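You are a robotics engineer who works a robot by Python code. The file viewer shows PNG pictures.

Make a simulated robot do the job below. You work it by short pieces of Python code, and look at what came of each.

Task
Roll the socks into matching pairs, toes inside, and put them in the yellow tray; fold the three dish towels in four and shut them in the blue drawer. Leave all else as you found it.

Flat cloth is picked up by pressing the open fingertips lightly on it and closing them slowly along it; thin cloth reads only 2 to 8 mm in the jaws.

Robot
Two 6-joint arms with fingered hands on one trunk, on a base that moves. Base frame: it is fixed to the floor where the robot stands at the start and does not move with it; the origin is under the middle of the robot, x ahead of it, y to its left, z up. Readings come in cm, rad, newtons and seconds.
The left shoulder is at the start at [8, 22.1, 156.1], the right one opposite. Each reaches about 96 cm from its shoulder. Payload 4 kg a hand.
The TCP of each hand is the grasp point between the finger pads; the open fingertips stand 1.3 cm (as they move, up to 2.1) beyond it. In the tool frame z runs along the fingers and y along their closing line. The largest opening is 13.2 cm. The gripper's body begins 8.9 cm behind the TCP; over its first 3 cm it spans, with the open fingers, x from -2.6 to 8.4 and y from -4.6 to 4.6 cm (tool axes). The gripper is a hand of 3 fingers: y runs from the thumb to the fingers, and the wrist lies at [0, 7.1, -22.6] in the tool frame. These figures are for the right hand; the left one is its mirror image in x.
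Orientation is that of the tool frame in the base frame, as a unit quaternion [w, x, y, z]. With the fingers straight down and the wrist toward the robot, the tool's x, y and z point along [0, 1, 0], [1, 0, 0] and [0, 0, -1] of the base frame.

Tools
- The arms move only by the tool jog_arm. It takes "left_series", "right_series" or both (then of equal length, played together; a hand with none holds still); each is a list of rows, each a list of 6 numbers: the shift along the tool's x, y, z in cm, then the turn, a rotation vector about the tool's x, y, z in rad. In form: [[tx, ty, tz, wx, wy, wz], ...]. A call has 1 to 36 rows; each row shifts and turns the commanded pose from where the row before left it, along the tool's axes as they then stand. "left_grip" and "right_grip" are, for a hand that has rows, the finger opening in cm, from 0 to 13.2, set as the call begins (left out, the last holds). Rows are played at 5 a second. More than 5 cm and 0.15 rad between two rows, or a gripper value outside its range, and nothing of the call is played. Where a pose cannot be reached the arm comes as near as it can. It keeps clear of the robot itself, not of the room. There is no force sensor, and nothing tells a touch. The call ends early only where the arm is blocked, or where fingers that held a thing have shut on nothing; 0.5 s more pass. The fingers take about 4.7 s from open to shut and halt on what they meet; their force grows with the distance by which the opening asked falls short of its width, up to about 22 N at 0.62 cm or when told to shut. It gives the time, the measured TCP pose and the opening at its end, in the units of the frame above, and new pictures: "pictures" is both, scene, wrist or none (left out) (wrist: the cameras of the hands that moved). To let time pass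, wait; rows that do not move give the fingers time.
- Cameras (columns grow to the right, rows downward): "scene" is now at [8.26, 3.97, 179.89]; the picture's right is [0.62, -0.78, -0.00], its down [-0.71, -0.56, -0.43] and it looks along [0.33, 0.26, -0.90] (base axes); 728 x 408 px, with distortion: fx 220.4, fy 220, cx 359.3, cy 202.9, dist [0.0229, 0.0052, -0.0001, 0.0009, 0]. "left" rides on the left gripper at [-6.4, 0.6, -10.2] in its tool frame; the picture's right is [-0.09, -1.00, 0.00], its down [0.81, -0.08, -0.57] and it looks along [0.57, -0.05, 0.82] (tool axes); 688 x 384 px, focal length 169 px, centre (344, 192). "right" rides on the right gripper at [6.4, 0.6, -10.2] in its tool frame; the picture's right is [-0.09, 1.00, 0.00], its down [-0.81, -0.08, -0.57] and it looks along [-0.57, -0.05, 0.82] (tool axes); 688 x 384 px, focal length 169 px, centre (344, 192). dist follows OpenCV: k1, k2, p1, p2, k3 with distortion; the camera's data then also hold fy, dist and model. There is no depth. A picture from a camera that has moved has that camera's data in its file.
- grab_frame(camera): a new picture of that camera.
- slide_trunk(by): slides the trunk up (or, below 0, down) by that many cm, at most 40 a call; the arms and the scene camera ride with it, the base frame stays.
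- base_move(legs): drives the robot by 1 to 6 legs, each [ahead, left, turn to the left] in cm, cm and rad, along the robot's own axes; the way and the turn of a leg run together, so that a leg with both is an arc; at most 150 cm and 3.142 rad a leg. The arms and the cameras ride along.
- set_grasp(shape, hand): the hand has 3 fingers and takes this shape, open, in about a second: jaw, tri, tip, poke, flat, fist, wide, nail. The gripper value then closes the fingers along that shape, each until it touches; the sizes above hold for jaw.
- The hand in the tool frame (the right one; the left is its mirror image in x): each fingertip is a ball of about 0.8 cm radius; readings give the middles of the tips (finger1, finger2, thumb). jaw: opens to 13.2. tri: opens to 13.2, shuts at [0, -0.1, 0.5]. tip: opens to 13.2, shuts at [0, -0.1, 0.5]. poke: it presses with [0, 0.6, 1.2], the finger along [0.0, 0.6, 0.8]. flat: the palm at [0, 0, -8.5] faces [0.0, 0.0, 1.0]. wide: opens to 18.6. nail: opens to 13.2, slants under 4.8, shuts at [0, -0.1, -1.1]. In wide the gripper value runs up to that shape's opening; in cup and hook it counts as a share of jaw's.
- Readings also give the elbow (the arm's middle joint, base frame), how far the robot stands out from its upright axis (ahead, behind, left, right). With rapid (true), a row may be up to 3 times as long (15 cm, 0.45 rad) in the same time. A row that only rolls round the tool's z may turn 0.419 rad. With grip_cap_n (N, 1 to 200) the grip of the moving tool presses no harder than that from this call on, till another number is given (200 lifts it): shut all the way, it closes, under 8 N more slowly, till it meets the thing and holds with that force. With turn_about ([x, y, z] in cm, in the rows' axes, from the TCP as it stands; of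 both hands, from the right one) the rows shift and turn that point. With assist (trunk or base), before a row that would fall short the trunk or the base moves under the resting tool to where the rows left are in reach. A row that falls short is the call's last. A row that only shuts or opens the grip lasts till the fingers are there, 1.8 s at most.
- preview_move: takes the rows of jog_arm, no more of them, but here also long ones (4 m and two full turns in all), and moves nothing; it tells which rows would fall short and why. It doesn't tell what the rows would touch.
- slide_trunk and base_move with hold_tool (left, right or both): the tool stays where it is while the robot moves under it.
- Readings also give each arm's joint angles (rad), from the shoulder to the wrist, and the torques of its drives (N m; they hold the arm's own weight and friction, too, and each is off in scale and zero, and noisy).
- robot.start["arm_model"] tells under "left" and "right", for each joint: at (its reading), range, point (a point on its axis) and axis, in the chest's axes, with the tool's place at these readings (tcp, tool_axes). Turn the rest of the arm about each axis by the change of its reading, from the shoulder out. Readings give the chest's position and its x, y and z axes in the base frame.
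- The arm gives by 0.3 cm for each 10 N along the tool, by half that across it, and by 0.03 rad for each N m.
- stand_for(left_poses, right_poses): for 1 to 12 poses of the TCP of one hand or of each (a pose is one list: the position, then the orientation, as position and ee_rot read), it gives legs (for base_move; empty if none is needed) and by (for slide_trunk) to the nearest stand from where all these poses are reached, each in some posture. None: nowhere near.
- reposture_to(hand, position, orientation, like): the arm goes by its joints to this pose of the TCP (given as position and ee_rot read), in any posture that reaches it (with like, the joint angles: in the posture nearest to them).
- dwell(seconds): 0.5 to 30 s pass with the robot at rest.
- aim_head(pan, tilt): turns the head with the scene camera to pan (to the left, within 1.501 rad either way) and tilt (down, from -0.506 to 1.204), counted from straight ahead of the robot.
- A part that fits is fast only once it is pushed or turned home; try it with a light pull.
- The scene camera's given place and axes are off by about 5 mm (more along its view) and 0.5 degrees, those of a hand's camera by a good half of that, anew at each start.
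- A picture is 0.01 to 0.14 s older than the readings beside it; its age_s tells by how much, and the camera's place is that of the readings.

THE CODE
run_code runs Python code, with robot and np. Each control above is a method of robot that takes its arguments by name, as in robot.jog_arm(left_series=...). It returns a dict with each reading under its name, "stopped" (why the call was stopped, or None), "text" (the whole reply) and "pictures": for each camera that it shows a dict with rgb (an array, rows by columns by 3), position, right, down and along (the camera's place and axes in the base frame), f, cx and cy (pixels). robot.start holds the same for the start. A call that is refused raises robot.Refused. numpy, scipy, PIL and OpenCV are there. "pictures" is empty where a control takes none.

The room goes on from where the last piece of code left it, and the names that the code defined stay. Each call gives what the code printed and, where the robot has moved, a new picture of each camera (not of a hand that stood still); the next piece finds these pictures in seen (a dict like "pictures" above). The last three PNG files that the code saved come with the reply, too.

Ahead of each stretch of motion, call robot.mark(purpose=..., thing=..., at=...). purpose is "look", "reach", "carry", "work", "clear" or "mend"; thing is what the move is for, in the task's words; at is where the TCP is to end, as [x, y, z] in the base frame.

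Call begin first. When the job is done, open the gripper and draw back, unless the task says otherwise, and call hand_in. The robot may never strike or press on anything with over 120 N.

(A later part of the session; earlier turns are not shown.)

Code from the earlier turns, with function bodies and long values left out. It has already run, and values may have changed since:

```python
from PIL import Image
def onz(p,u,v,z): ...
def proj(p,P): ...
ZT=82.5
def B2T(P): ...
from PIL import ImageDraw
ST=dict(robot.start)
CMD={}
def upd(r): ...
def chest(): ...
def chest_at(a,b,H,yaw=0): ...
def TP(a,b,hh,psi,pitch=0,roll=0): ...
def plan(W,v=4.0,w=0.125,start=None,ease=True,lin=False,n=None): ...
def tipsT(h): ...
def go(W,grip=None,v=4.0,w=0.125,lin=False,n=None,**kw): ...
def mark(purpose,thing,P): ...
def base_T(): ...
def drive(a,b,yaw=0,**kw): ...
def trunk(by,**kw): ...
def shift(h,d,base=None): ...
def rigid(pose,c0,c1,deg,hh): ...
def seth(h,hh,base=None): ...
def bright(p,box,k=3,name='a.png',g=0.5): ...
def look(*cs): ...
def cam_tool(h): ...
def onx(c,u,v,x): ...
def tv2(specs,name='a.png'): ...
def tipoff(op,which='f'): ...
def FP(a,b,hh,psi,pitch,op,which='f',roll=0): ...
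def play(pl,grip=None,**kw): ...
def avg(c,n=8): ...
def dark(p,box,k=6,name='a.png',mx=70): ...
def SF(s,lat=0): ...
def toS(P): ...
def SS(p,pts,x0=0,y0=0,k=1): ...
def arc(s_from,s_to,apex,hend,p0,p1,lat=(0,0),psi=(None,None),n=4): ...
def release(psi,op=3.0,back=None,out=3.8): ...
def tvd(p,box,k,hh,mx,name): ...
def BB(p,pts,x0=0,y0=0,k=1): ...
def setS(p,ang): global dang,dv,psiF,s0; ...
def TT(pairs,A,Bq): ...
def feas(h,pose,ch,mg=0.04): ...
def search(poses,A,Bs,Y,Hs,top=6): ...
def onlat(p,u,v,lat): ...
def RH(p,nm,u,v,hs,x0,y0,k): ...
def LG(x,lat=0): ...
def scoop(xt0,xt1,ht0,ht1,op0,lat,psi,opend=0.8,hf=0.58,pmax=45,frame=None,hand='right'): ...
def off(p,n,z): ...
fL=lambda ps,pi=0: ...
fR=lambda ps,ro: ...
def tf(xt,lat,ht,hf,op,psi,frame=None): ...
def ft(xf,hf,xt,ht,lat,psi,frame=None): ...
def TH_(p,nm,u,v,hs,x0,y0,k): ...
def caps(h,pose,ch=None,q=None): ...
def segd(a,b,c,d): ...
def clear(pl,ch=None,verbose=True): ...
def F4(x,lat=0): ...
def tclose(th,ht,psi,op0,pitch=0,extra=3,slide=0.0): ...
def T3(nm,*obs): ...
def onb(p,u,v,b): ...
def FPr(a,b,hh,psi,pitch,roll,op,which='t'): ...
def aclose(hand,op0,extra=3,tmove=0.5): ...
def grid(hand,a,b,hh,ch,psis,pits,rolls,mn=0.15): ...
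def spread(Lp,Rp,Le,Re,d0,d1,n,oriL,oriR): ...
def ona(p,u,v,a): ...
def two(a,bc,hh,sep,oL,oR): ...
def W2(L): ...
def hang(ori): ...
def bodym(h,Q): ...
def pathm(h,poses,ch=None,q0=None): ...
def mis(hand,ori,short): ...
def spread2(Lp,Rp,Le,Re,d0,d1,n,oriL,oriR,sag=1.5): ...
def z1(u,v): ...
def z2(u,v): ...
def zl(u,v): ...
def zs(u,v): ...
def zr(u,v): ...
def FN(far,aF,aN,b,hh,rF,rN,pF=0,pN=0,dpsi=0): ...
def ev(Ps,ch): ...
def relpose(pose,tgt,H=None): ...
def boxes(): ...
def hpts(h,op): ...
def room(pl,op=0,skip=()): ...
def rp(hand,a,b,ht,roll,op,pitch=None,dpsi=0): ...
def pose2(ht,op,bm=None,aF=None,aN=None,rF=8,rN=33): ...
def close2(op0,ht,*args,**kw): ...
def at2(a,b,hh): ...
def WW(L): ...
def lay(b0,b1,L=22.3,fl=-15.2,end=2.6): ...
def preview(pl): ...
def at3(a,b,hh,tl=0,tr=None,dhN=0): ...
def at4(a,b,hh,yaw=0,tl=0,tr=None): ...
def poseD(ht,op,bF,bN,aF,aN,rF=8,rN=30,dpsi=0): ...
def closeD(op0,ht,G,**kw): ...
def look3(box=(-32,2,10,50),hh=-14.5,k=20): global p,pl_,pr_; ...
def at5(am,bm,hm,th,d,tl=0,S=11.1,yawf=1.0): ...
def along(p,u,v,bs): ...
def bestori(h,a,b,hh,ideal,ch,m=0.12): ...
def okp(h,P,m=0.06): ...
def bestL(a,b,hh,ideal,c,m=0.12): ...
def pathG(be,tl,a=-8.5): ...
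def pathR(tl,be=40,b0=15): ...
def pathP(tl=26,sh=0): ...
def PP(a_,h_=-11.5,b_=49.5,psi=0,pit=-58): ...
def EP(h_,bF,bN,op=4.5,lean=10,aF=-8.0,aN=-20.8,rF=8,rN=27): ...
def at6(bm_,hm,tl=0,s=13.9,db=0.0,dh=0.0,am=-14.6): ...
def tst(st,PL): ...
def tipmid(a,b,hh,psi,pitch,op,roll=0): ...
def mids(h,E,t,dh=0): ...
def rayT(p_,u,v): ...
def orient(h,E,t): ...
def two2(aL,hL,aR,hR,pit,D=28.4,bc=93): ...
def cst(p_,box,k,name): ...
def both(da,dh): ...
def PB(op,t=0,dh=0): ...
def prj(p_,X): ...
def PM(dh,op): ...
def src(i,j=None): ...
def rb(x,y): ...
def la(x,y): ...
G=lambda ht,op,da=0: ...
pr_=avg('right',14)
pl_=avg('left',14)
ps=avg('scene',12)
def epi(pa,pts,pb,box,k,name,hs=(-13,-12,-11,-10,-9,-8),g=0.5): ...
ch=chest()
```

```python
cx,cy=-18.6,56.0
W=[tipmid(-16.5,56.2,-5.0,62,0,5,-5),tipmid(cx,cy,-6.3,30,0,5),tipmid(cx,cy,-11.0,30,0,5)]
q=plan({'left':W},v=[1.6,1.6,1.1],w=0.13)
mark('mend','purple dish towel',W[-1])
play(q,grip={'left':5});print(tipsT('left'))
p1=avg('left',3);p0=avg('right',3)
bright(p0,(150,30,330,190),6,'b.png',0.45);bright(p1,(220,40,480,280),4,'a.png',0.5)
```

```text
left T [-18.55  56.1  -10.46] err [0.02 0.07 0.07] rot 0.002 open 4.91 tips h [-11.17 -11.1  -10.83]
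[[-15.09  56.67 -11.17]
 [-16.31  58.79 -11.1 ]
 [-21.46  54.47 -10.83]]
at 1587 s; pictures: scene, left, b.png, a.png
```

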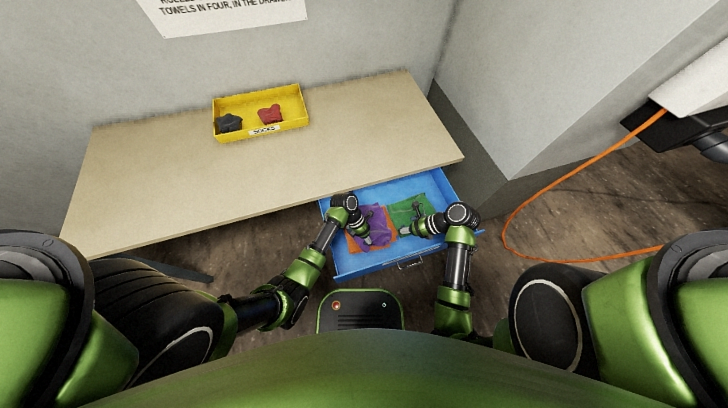

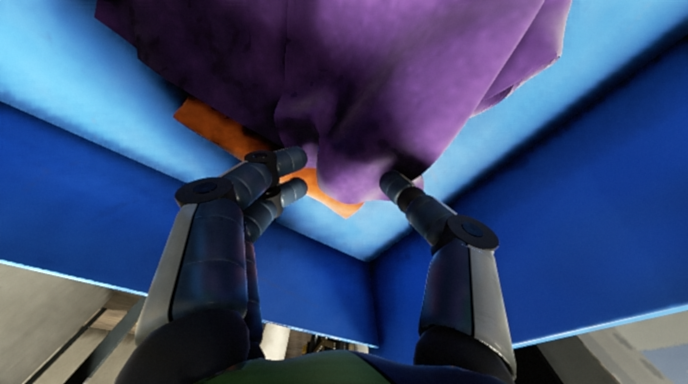

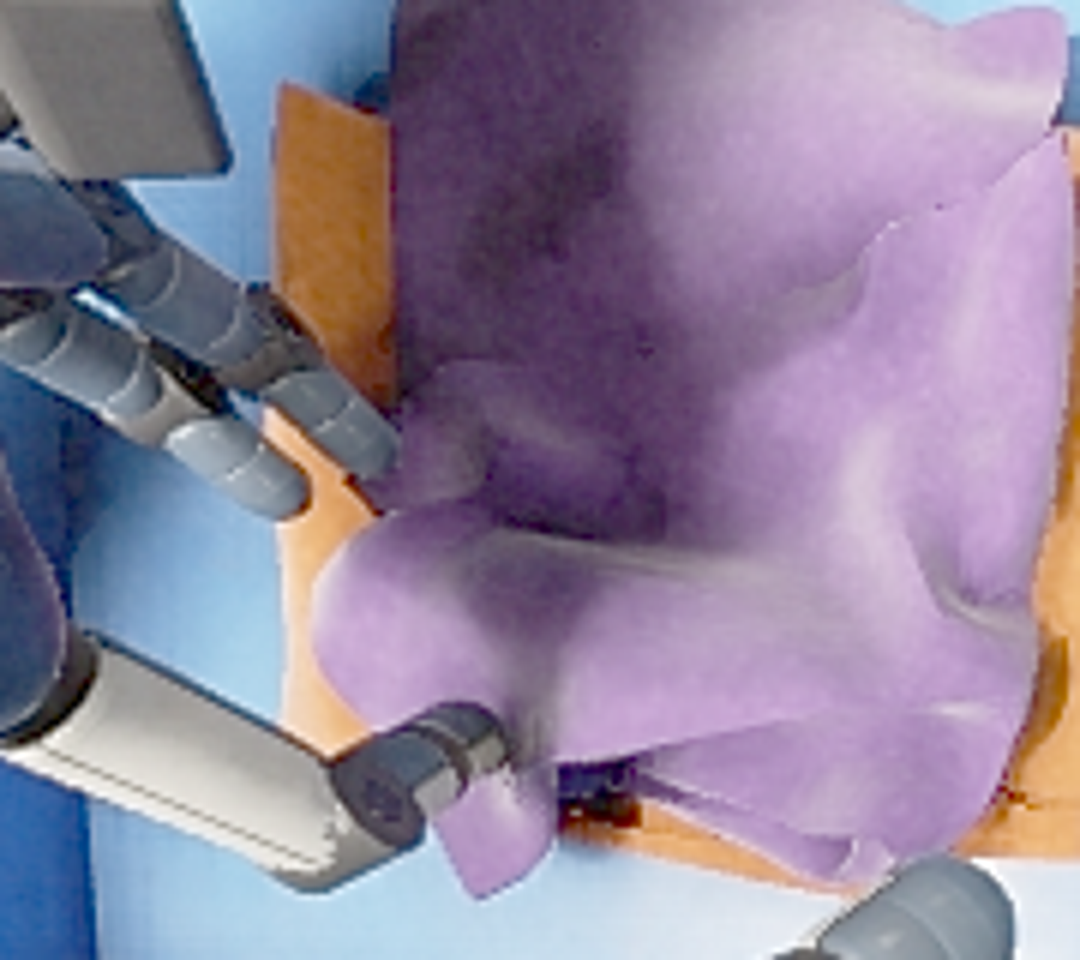

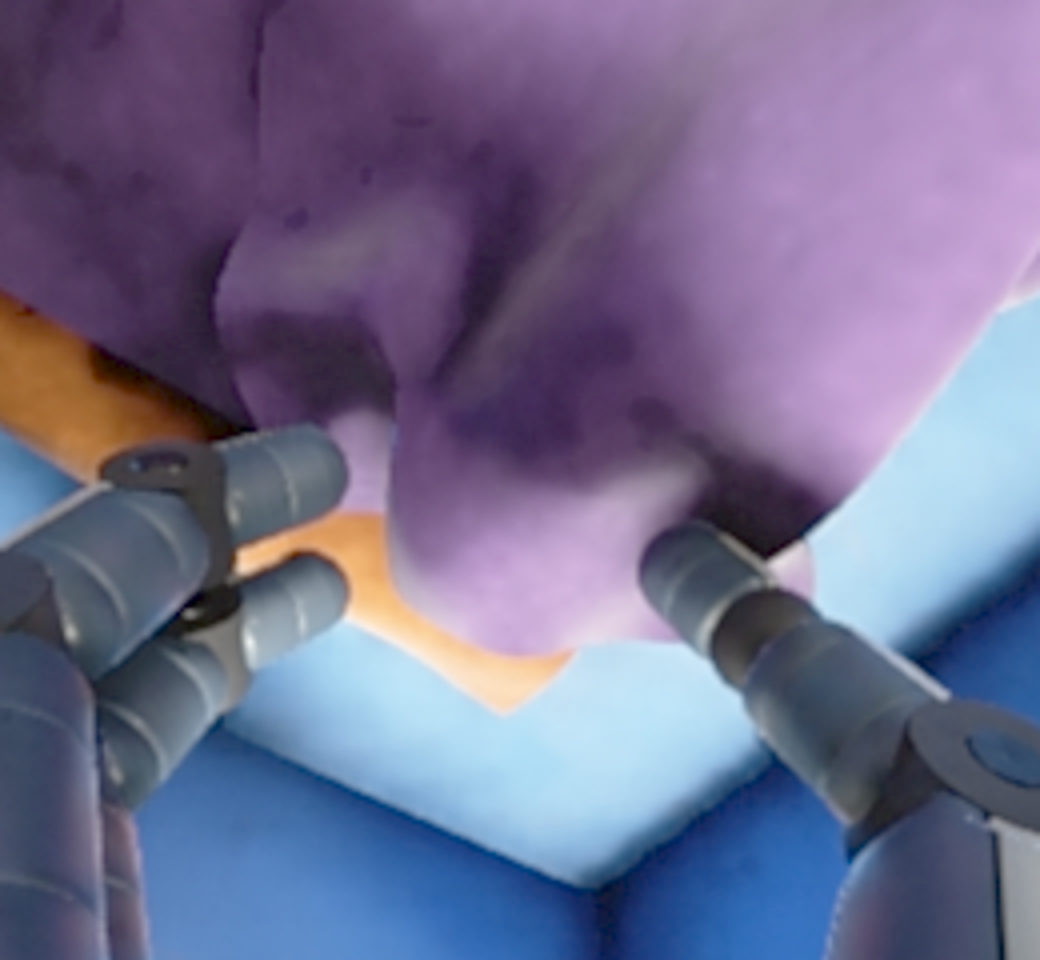

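```python
S=[tipmid(cx+0.4*min(1,k/3),cy-0.6*min(1,k/3),-11.0-0.75*min(1,k/3),30,0,max(0,5-0.56*k)) for k in range(1,10)];S+=[S[-1]]*3
play({'left':S},grip={'left':0},grip_cap_n=14);print(ST['left_fingertips'])
p1=avg('left',2)
go({'left':[shift('left',[0,0,1.5]),shift('left',[0,-0.6,8])]},v=[0.7,1.6])
p0=avg('right',4);p2=avg('left',4)
bright(p0,(100,10,350,210),5,'b.png',0.45);bright(p2,(200,20,500,280),4,'a.png',0.5);bright(p1,(270,90,430,250),5,'c.png',0.5)
```

```text
left T [-18.22  55.5  -11.17] err [-0.06  0.08  0.11] rot 0.003 open 0.0 tips h [-11.74 -11.81 -11.68]
[[-1.26, 0.67, 0.57], [1.18, 0.8, 0.64], [-0.01, -1.04, 0.51]]
left T [-18.23  54.9   -3.28] err [-0.06  0.08 -0.  ] rot 0.003 open 0.0 tips h [-3.85 -3.92 -3.79]
at 1592 s; pictures: scene, left, b.png, a.png, c.png
```

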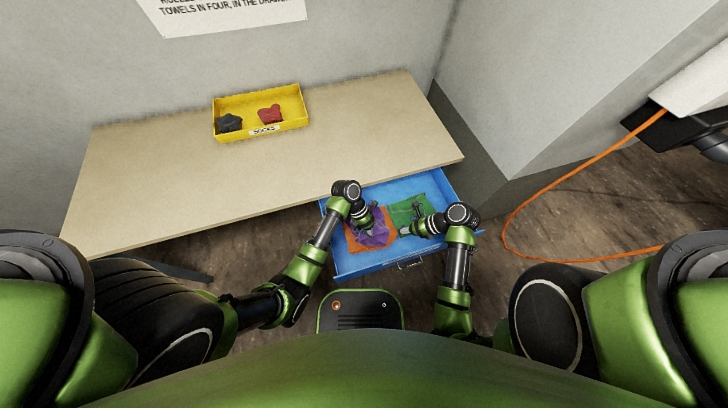

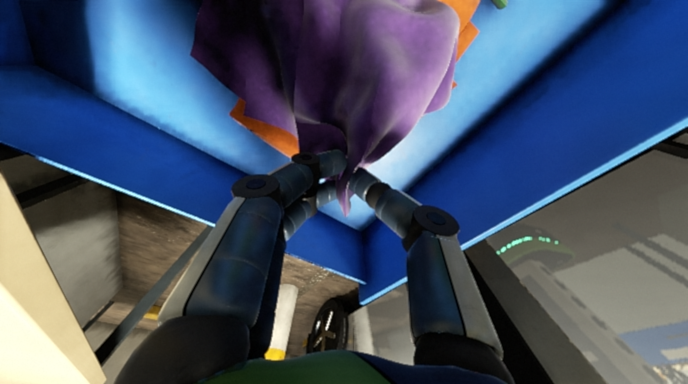

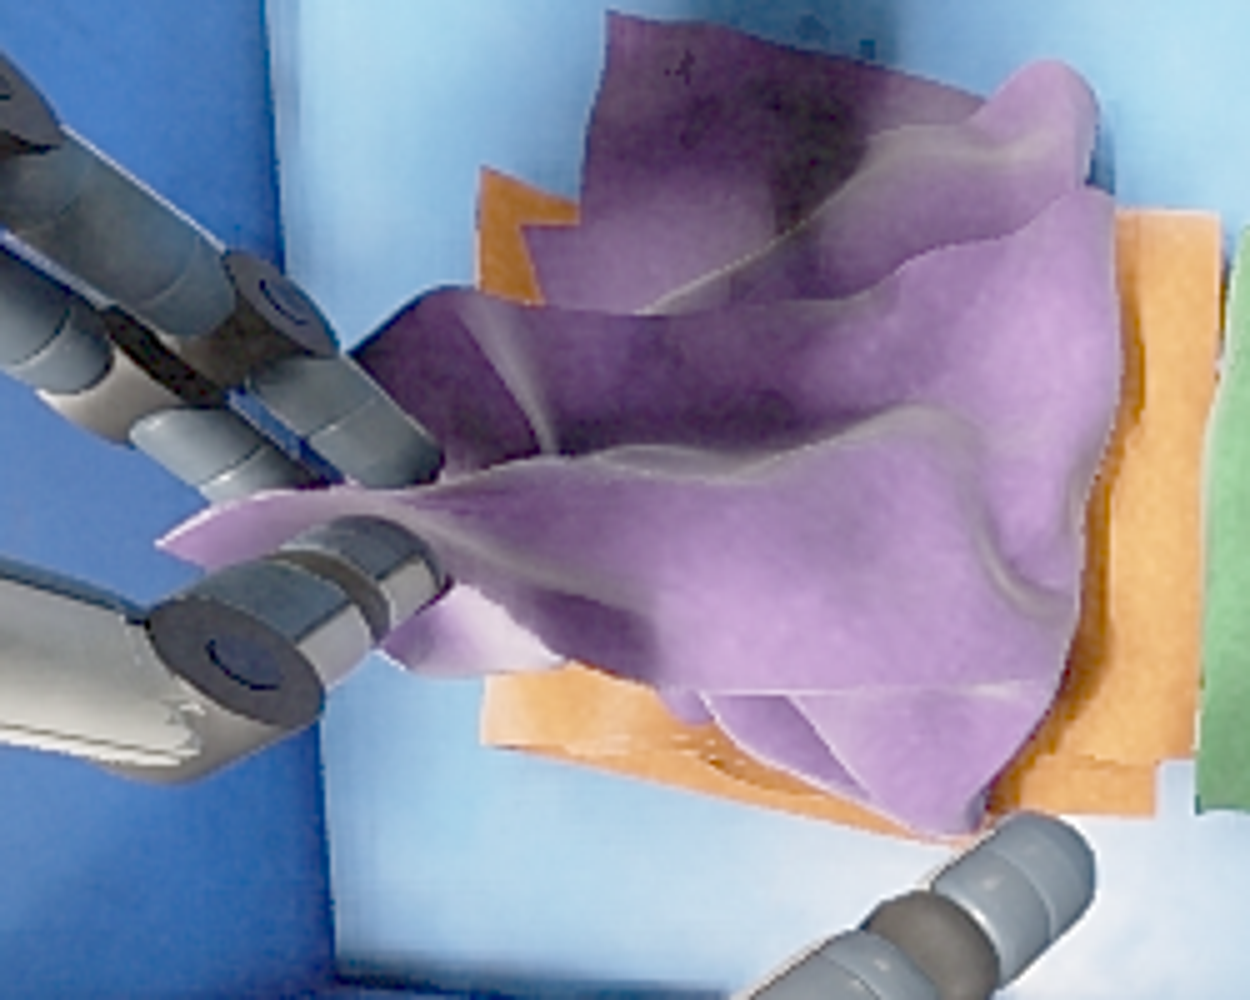

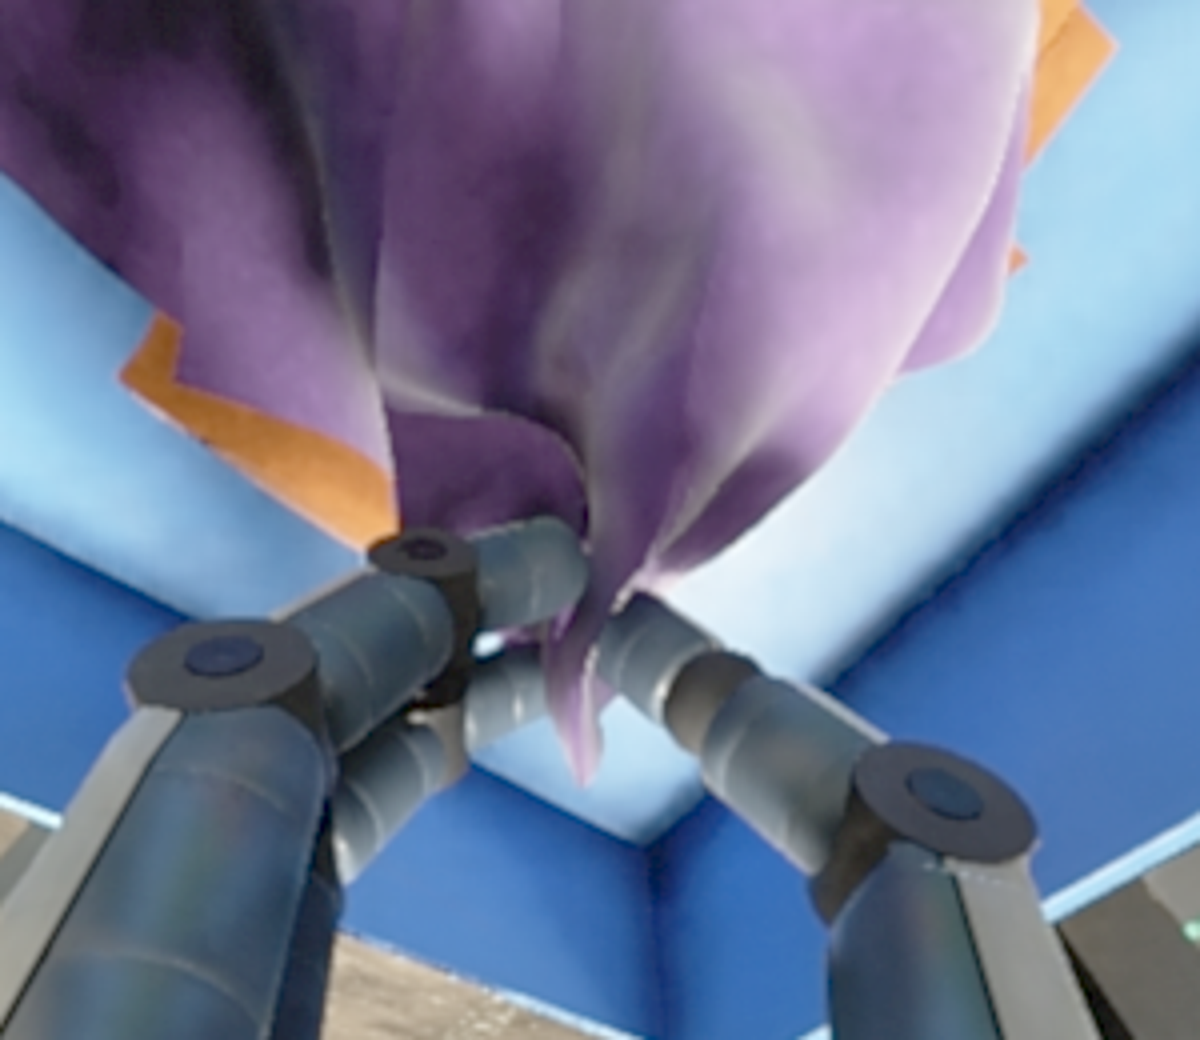

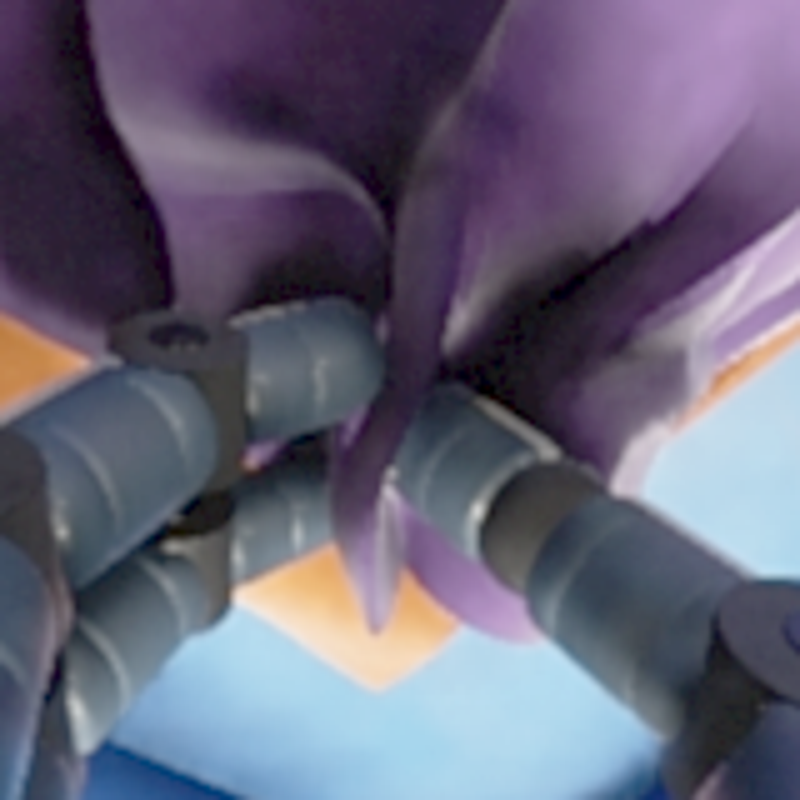

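```python
ch=chest_at(base_T()[0],base_T()[1],156.1,base_T()[2])
for hh in (30,40,47):
    print(hh,grid('left',-13,48,hh,ch,(0,15,30,50,70),(-75,-55,-35,0,30),(-30,0),0.15)[:14])
stand=(-30,119,0)
for P in [TP(20,98,24,-100,55,10),TP(18,98,24,-90,50,20),TP(16,98,22,-70,20,55),TP(14,100,20,-55,-5,68)]:
    Rf=relpose(P,stand,156.1);print(B2T(Rf[0]).round(1),round(float(feas('right',P,chest_at(stand[0],stand[1],156.1,0))),2))
```

```text
30 [(0.51, 0, -75, -30), (0.5, 50, 0, -30), (0.49, 70, 30, 0), (0.45, 70, 0, -30), (0.44, 50, 30, -30), (0.4, 70, 30, -30), (0.39, 30, -75, -30), (0.38, 30, -55, -30), (0.35, 50, -35, -30), (0.35, 15, -75, -30), (0.34, 70, -35, -30), (0.33, 0, -55, -30), (0.33, 0, -75, 0), (0.31, 30, -35, -30)]
40 [(0.44, 50, 30, -30), (0.38, 70, 30, 0), (0.33, 15, -75, -30), (0.31, 70, 0, -30), (0.29, 70, 30, -30), (0.28, 0, -75, -30), (0.26, 50, 0, -30), (0.21, 30, -75, -30), (0.19, 30, 30, -30)]
47 [(0.34, 50, 30, -30), (0.31, 70, 30, 0), (0.2, 70, 0, -30), (0.19, 70, 30, -30), (0.17, 0, -75, -30), (0.16, 30, 30, -30)]
[-14.6  32.4   6. ] 0.21
[-16.5  33.    6. ] 0.16
[-18.4  33.6   4. ] 0.07
[-19.7  36.1   2. ] -0.03
at 1592 s; pictures: none, as the robot has not moved
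```

```python
W={'left':[TP(-17.3,52,3,36,2,-6),TP(-16,49,9,44,6,-14)],'right':[TP(-23,31,3,-86,8,24),TP(-22,24,1,-94,24,18)]}
q=plan(W,v=2.0,w=0.11);print([pathm(h,q[h]) for h in q],clear(q,verbose=False),room(q,3))
mark('mend','purple dish towel',TP(-13,48,42,65,25,-15))
play(q)
p0=avg('right',2);bright(p0,(0,0,500,300),2,'b.png',0.5)
trunk(18)
W={'left':[TP(-13,48,42,62,25,-18)],'right':[TP(-18,25,17,-100,50,12)]}
q=plan(W,v=2.0,w=0.11);print([pathm(h,q[h]) for h in q],clear(q,verbose=False),room(q,3))
play(q)
pr_=avg('right',4);ps=avg('scene',6)
bright(pr_,(0,0,688,384),2,'a.png',0.5);bright(ps,(280,130,460,300),6,'c.png',0.55)
```

```text
[(0.14, 7.6, 0.05), (-0.15, 1.7, 0.12)] (np.float64(11.0), 0, 'cam', 'fing') [('left', (9.5, 0, 'kn', 'sideL')), ('right', (7.7, 8, 'kn', 'panel'))]
right hand would fall short: row 4, 5, 6, 7, 8, 9 (row 4: joint 5 at its end (1 is at the shoulder); short by 1.7 cm and 0.052 rad; the last pose is in reach with the trunk moved by 10.0 cm; with assist the robot looks for a place from which the rows are in reach)
left fingertips at the last pose, as now bent (base frame): [[42.7, 38.4, 91.2], [41.3, 40.2, 90.6], [40.5, 38.2, 91.2]]
right fingertips at the last pose, as now bent (base frame): [[33.2, 12.6, 82.5], [31.1, 13.3, 81.8], [32.9, 17.1, 84.1]]
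left n 9 margins [1.43 1.22 0.63 2.03 0.14 1.31] maxstep 0.05 end [-0.44  0.08  1.93  0.83 -1.74  1.7 ] min|q6| 1.74
right n 9 margins [ 1.23  0.89  0.5   1.74 -0.15  1.94] maxstep 0.12 end [ 0.64  0.12  1.53  1.12 -2.15  1.06] min|q6| 1.91
Traceback (most recent call last):
  File "code546", line 4, in <module>
    play(q)
    ~~~~^^^
  File "code31", line 12, in play
    raise RuntimeError('preview says short')
RuntimeError: preview says short
at 1592 s; pictures: scene
```

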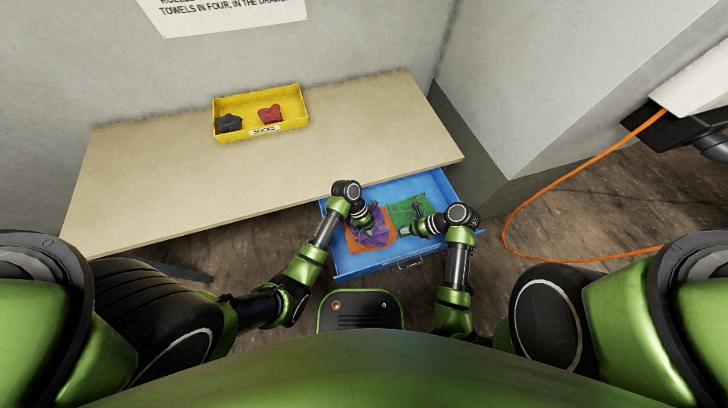

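```python
ch=chest();ch2=chest_at(base_T()[0],base_T()[1],156.1,base_T()[2])
for X in [(-22,27,2),(-18,28,2)]:
    print(X,grid('right',*X,ch,(-80,-95,-110,-125),(0,20,40),(10,25,40),0.1)[:10])
for X in [(-18,27,17),(-14,27,17),(-20,27,17)]:
    print(X,grid('right',*X,ch2,(-80,-95,-110,-125),(40,55),(0,10,25,40),0.1)[:10])
```

```text
(-22, 27, 2) [(0.3, -125, 0, 10), (0.25, -125, 20, 10), (0.19, -110, 20, 25), (0.16, -125, 40, 10), (0.14, -110, 0, 25), (0.13, -110, 0, 10), (0.12, -110, 40, 40), (0.11, -95, 0, 25)]
(-18, 28, 2) [(0.37, -125, 0, 10), (0.34, -125, 20, 10), (0.29, -110, 20, 25), (0.27, -110, 0, 25), (0.27, -125, 40, 10), (0.22, -110, 40, 40), (0.22, -125, 0, 25), (0.19, -110, 40, 25), (0.19, -110, 0, 10), (0.19, -125, 40, 25)]
(-18, 27, 17) [(0.33, -125, 55, 25), (0.32, -110, 40, 40), (0.3, -125, 40, 25), (0.27, -125, 40, 10), (0.23, -110, 55, 40), (0.18, -110, 40, 25), (0.17, -125, 55, 10), (0.16, -125, 40, 0), (0.15, -125, 55, 40)]
(-14, 27, 17) [(0.43, -125, 40, 25), (0.42, -125, 55, 25), (0.41, -110, 40, 40), (0.35, -125, 40, 10), (0.31, -110, 55, 40), (0.3, -125, 55, 40), (0.26, -110, 40, 25), (0.25, -125, 55, 10), (0.24, -125, 40, 0), (0.19, -125, 40, 40)]
(-20, 27, 17) [(0.28, -125, 55, 25), (0.27, -110, 40, 40), (0.22, -125, 40, 25), (0.22, -125, 40, 10), (0.18, -110, 55, 40), (0.14, -110, 40, 25), (0.13, -125, 55, 10), (0.12, -125, 40, 0)]
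at 1592 s; pictures: none, as the robot has not moved
```

```python
W={'left':[TP(-17.3,52,3,36,2,-6),TP(-16,49,9,44,6,-14)],'right':[TP(-20.5,33,2.5,-96,5,26),TP(-18,30,1,-110,16,25)]}
q=plan(W,v=2.0,w=0.11);m=[pathm(h,q[h]) for h in q];print(m,clear(q,verbose=False),room(q,3));assert min(x[0] for x in m)>0.03
mark('mend','purple dish towel',TP(-13,48,42,65,25,-15))
play(q)
p0=avg('right',2);bright(p0,(0,0,500,300),2,'b.png',0.5)
trunk(18)
W={'left':[TP(-13,49,42,62,25,-18)],'right':[TP(-15,29,17,-112,38,28)]}
q=plan(W,v=2.0,w=0.11);print([pathm(h,q[h]) for h in q],clear(q,verbose=False),room(q,3),'wrist b',min(B2T(P+R@np.array([0,7.1,-22.6]))[1] for P,R in q['right']))
play(q)
pr_=avg('right',4);ps=avg('scene',6)
bright(pr_,(0,0,688,384),2,'a.png',0.5);bright(ps,(280,130,460,300),6,'c.png',0.55)
```

```text
[(0.14, 7.6, 0.05), (0.14, 1.7, 0.05)] (np.float64(10.7), 0, 'cam', 'fing') [('left', (9.6, 0, 'kn', 'sideL')), ('right', (9.0, 0, 'tip', 'panel'))]
left T [-15.99  49.05   9.05] err [0.02 0.05 0.05] rot 0.004 open 0.0 tips h [8.73 8.07 8.67]
right T [-17.93  29.96   1.02] err [ 0.07 -0.05  0.02] rot 0.003 open 3.04 tips h [ 0.37 -0.57  1.29]
chest [3.8, 61.85, 156.14]
[(0.27, 8.1, 0.05), (0.35, 2.7, 0.05)] (np.float64(15.1), 0, 'fing', 'body') [('left', (30.1, 0, 'tip', 'top')), ('right', (21.0, 8, 'tip', 'top'))] wrist b 16.39639765207407
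left T [-13.07  49.    42.1 ] err [-0.07  0.01  0.1 ] rot 0.003 open 0.0 tips h [41.67 40.88 42.1 ]
right T [-14.99  29.01  17.02] err [0.01 0.01 0.02] rot 0.004 open 3.04 tips h [15.61 14.77 18.17]
at 1602 s; pictures: scene, right, left, b.png, a.png, c.png
```

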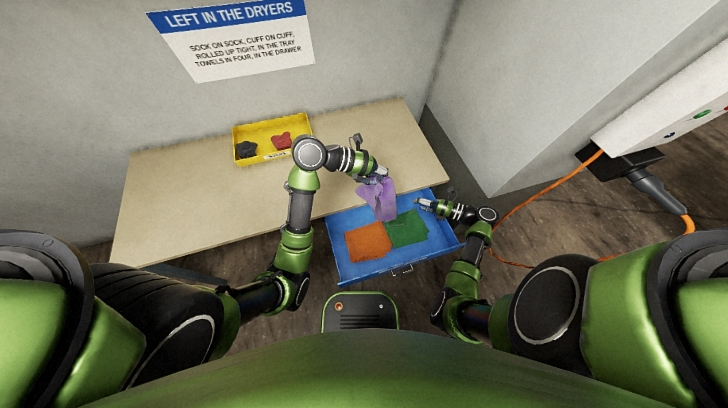

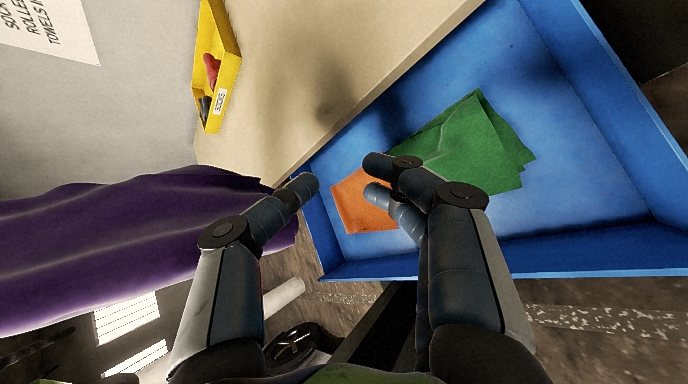

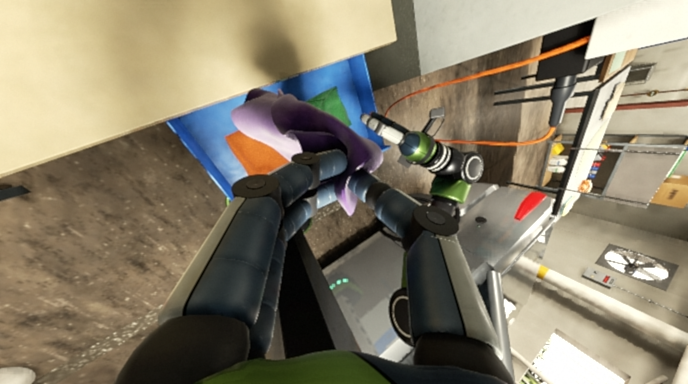

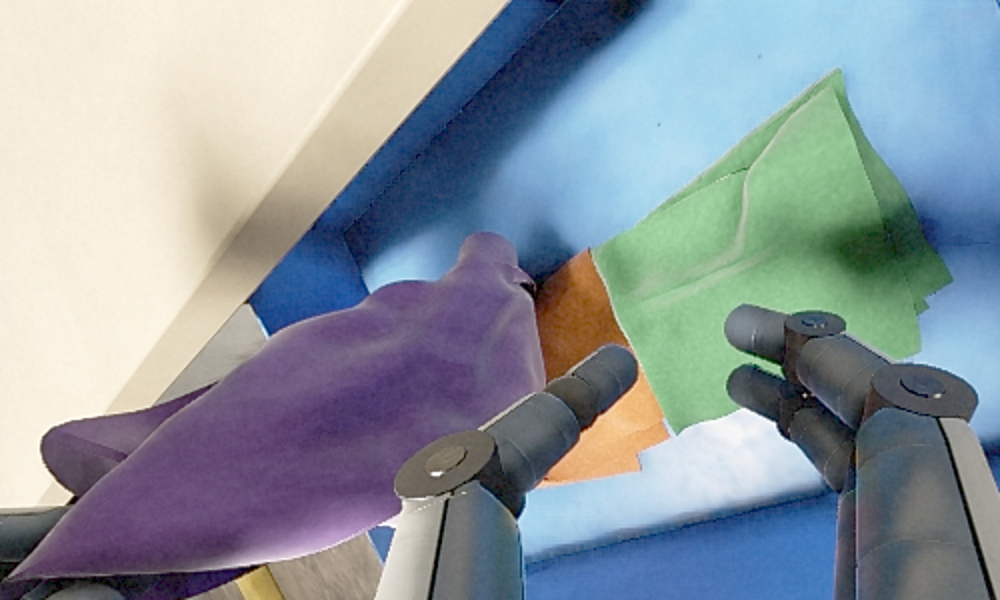

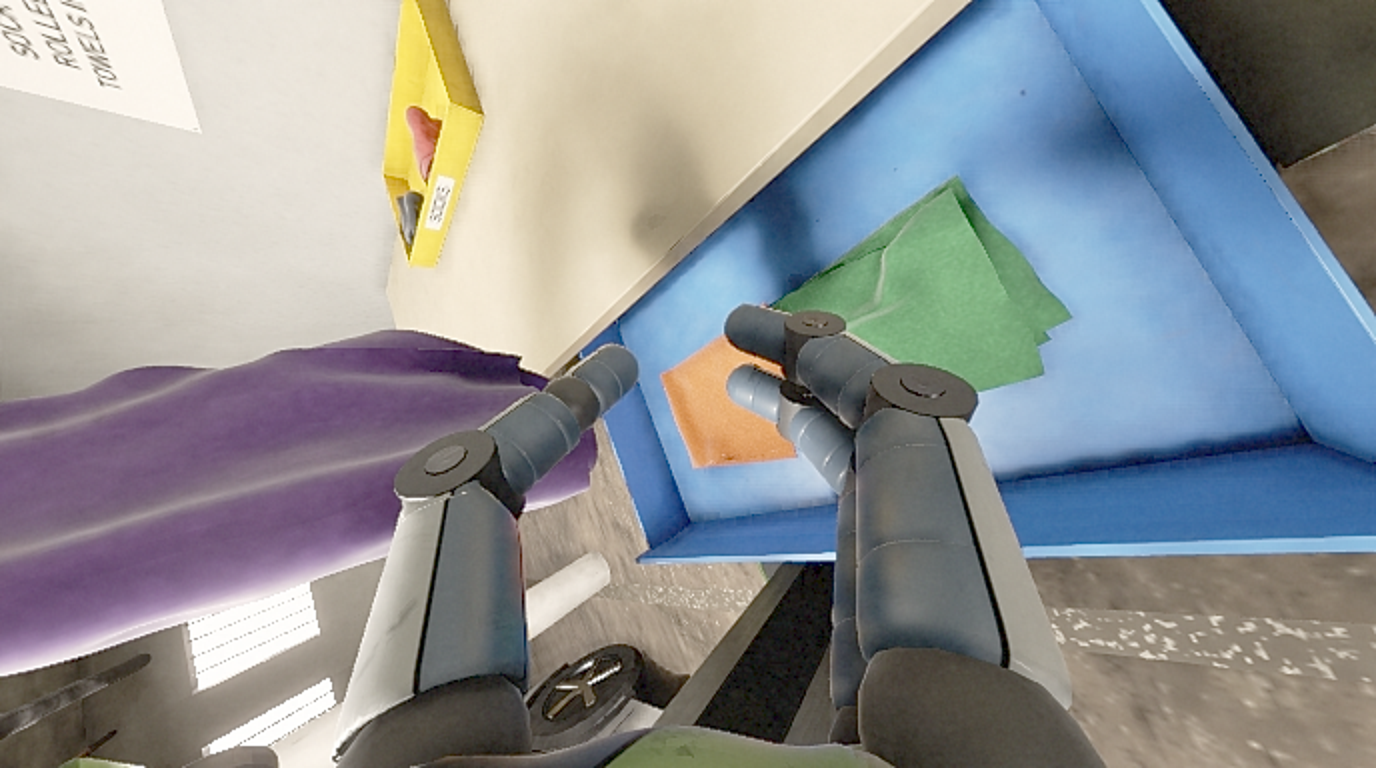

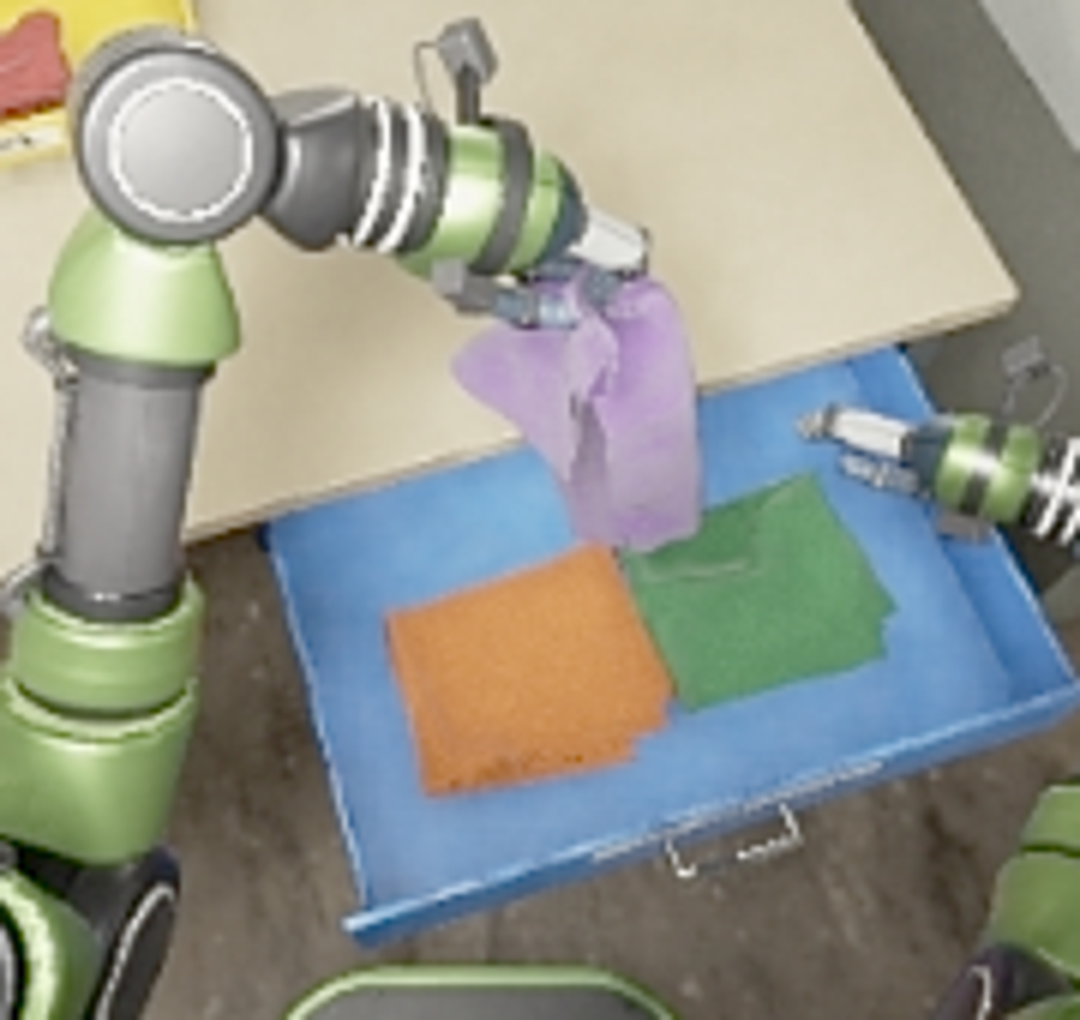

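```python
pr_=avg('right',10);ps=avg('scene',14);pl_=avg('left',10)
T3('bottom',(pr_,294,245),(ps,387,221.5));T3('bottom r',(pr_,294,245),(ps,395,218))
bright(pr_,(0,140,320,345),4,'a.png',0.4);bright(ps,(345,160,410,230),14,'c.png',0.7);bright(pl_,(215,70,400,225),6,'b.png',0.6)
```

```text
bottom [-18.1  43.6  14.4] [0.13 0.13]
bottom r [-18.1  40.4  16. ] [0. 0.]
at 1602 s; pictures: a.png, c.png, b.png
```

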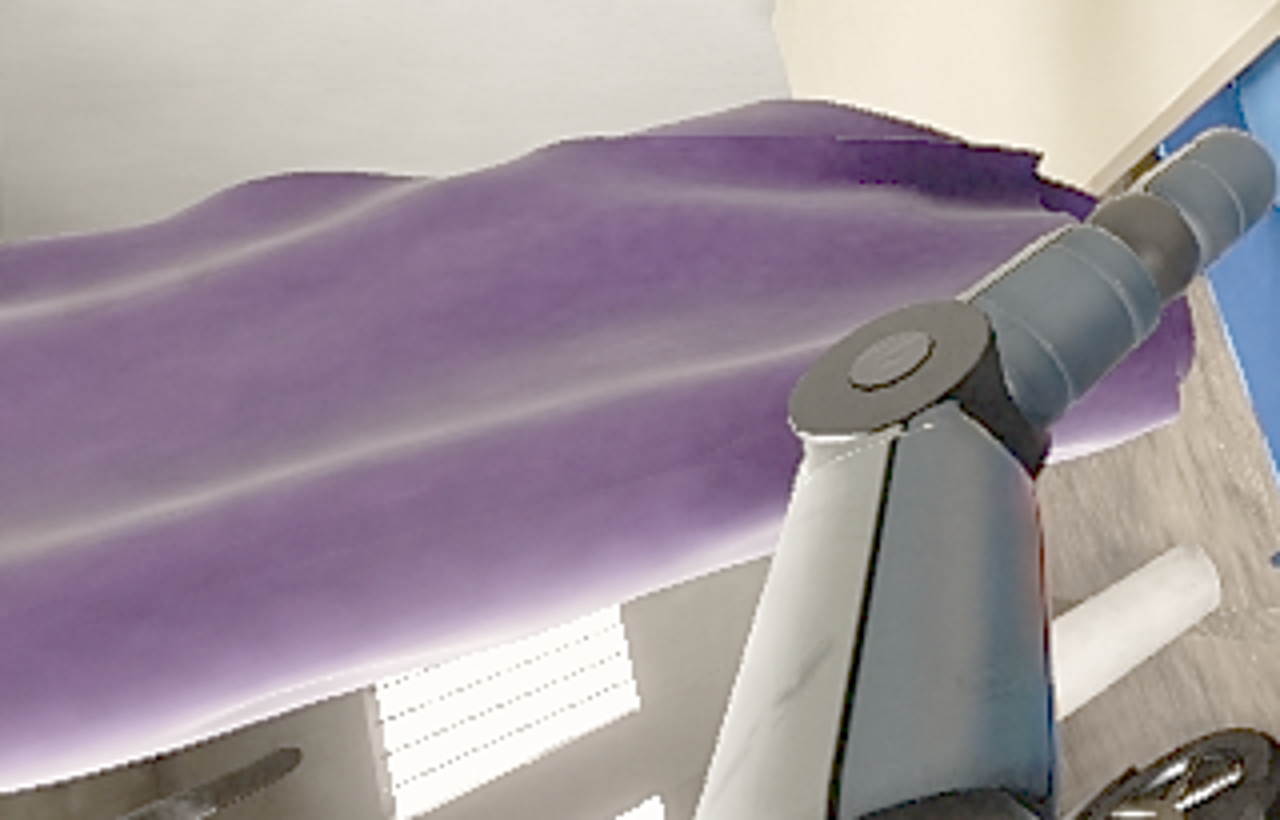

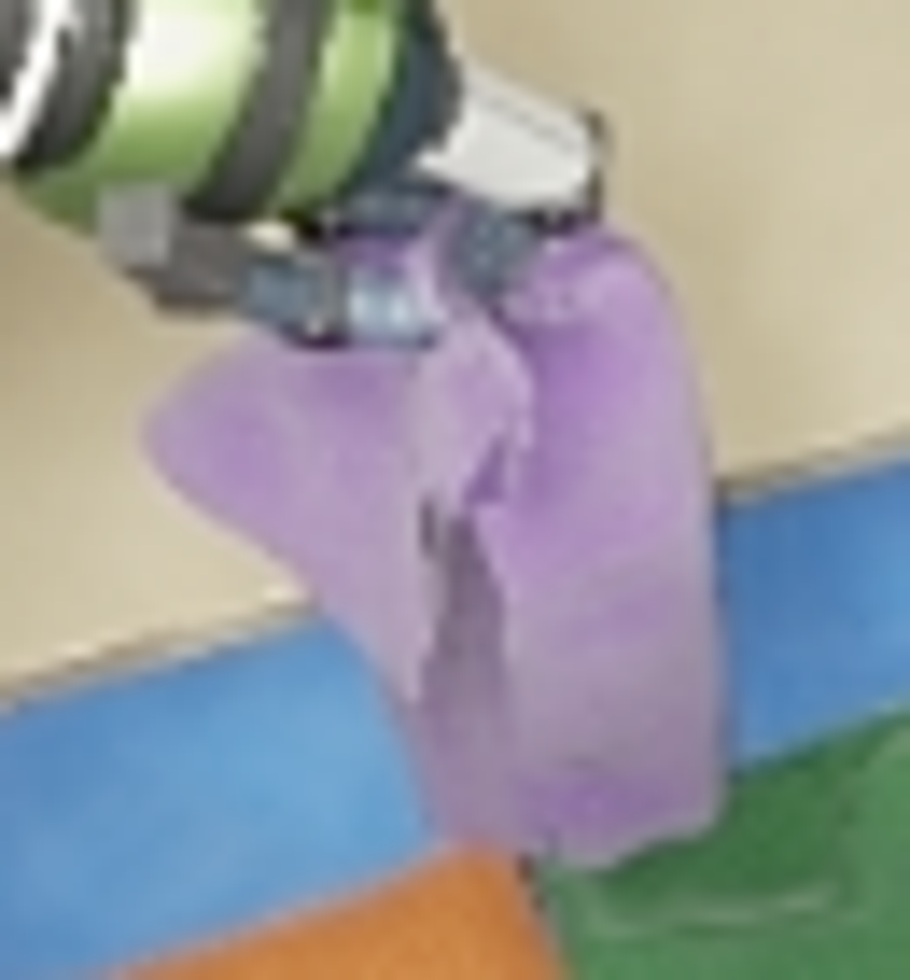

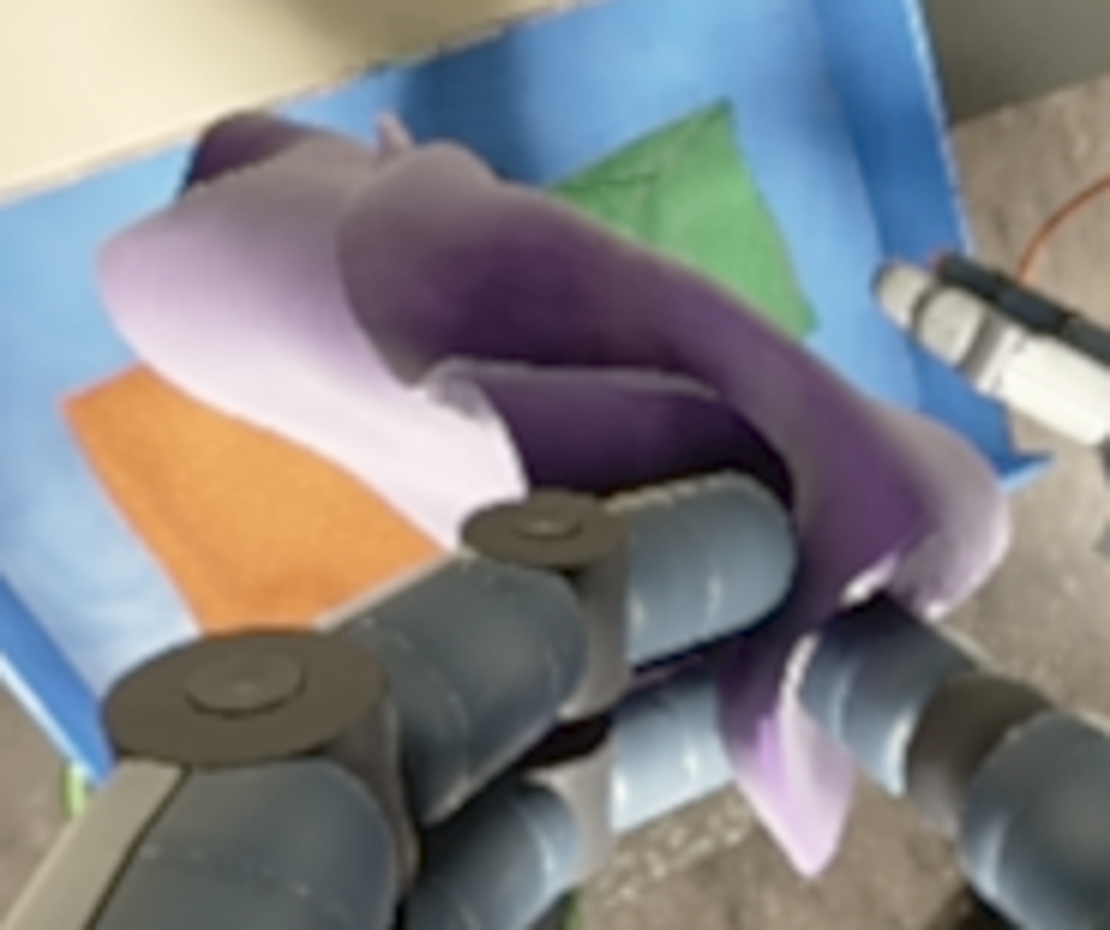

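```python
for nm,(u,v) in dict(lobeL=(232,113),darktip=(255,90),spine=(383,157),mid=(290,95)).items():
    print(nm,[B2T(onz(pl_,u,v,ZT+hh)).round(1).tolist() for hh in (12,20,28)])
stand=(-30,125,0);c=chest_at(*stand[:2],156.1,0)
for X in [(34,131,36),(30,131,28),(20,131,14),(7,131,2.5)]:
    print(X,grid('left',*X,c,(120,135,150),(0,15,30,45),(-20,0,15),0.15)[:12])
Rn=relpose(TP(20,100,17,-98,38,28),stand,156.1);print(B2T(Rn[0]))
cp,cR=chest();tp,tR=c
for h in CMD: print(h,B2T(tp+tR@(cR.T@(CMD[h][0]-cp))).round(1))
```

```text
lobeL [[-3.8, 54.1, 12.0], [-4.6, 53.7, 20.0], [-5.4, 53.4, 28.0]]
darktip [[-1.6, 48.3, 12.0], [-2.9, 49.1, 20.0], [-4.1, 49.9, 28.0]]
spine [[-27.2, 24.4, 12.0], [-23.4, 29.9, 20.0], [-19.5, 35.5, 28.0]]
mid [[-4.4, 42.5, 12.0], [-5.1, 44.5, 20.0], [-5.7, 46.4, 28.0]]
(34, 131, 36) [(0.84, 120, 45, 0), (0.81, 135, 45, 15), (0.71, 120, 30, 0), (0.68, 120, 15, -20), (0.65, 120, 30, -20), (0.64, 135, 45, 0), (0.64, 120, 45, 15), (0.58, 150, 45, 15), (0.58, 120, 45, -20), (0.56, 120, 30, 15), (0.55, 120, 0, -20), (0.54, 135, 30, 15)]
(30, 131, 28) [(0.87, 120, 45, 0), (0.82, 135, 45, 15), (0.81, 120, 30, 0), (0.7, 135, 30, 15), (0.7, 120, 0, -20), (0.69, 135, 30, 0), (0.69, 120, 15, -20), (0.67, 120, 15, 0), (0.65, 120, 45, 15), (0.62, 120, 30, 15), (0.56, 120, 30, -20), (0.53, 120, 15, 15)]
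(20, 131, 14) [(0.71, 120, 15, 15), (0.71, 120, 0, 0), (0.69, 120, 30, 15), (0.65, 120, 45, 15), (0.64, 120, 0, 15), (0.51, 135, 15, 15), (0.47, 135, 0, 15), (0.43, 135, 0, 0), (0.41, 120, 15, -20), (0.37, 120, 45, -20), (0.37, 120, 15, 0), (0.35, 135, 30, 0)]
(7, 131, 2.5) [(0.67, 150, 45, -20), (0.52, 120, 45, -20), (0.49, 120, 0, 0), (0.48, 120, 15, 0), (0.41, 135, 0, 0), (0.4, 150, 30, -20), (0.39, 135, 45, 0), (0.39, 135, 15, 15), (0.38, 135, 0, 15), (0.36, 150, 45, 15), (0.35, 120, 30, 0), (0.33, 120, 15, 15)]
[-15.73  28.56  16.94]
left [ 16.5 120.4  42. ]
right [ 20.6 100.6  17.1]
at 1602 s; pictures: none, as the robot has not moved
```

```python
mark('mend','purple dish towel',TP(34,131,37,120,25,-15))
r=drive(*stand);print(r['stopped'])
W={'left':[TP(34,131,38,120,25,-15)],'right':[TP(23,104,16,-95,38,24)]}
q=plan(W,v=1.7,w=0.08);print([pathm(h,q[h]) for h in q],clear(q,verbose=False))
play(q)
upd(robot.dwell(seconds=1.0))
pr_=avg('right',6);ps=avg('scene',10);pl_=avg('left',6)
bright(pr_,(0,30,380,280),3,'a.png',0.42);bright(ps,(300,125,400,225),10,'c.png',0.6);bright(pl_,(200,40,440,240),5,'b.png',0.55)
```

```text
base [-29.82 124.82   0.  ]
None
[(0.37, 10.7, 0.03), (0.36, 4.7, 0.01)] (np.float64(25.9), 0, 'fing', 'body')
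left T [ 34.03 131.19  37.95] err [ 0.06  0.18 -0.05] rot 0.005 open 0.0 tips h [37.47 36.77 38.  ]
right T [ 23.03 104.16  16.03] err [0.04 0.16 0.03] rot 0.006 open 3.04 tips h [14.56 13.83 17.16]
at 1612 s; pictures: scene, right, left, a.png, c.png, b.png
```

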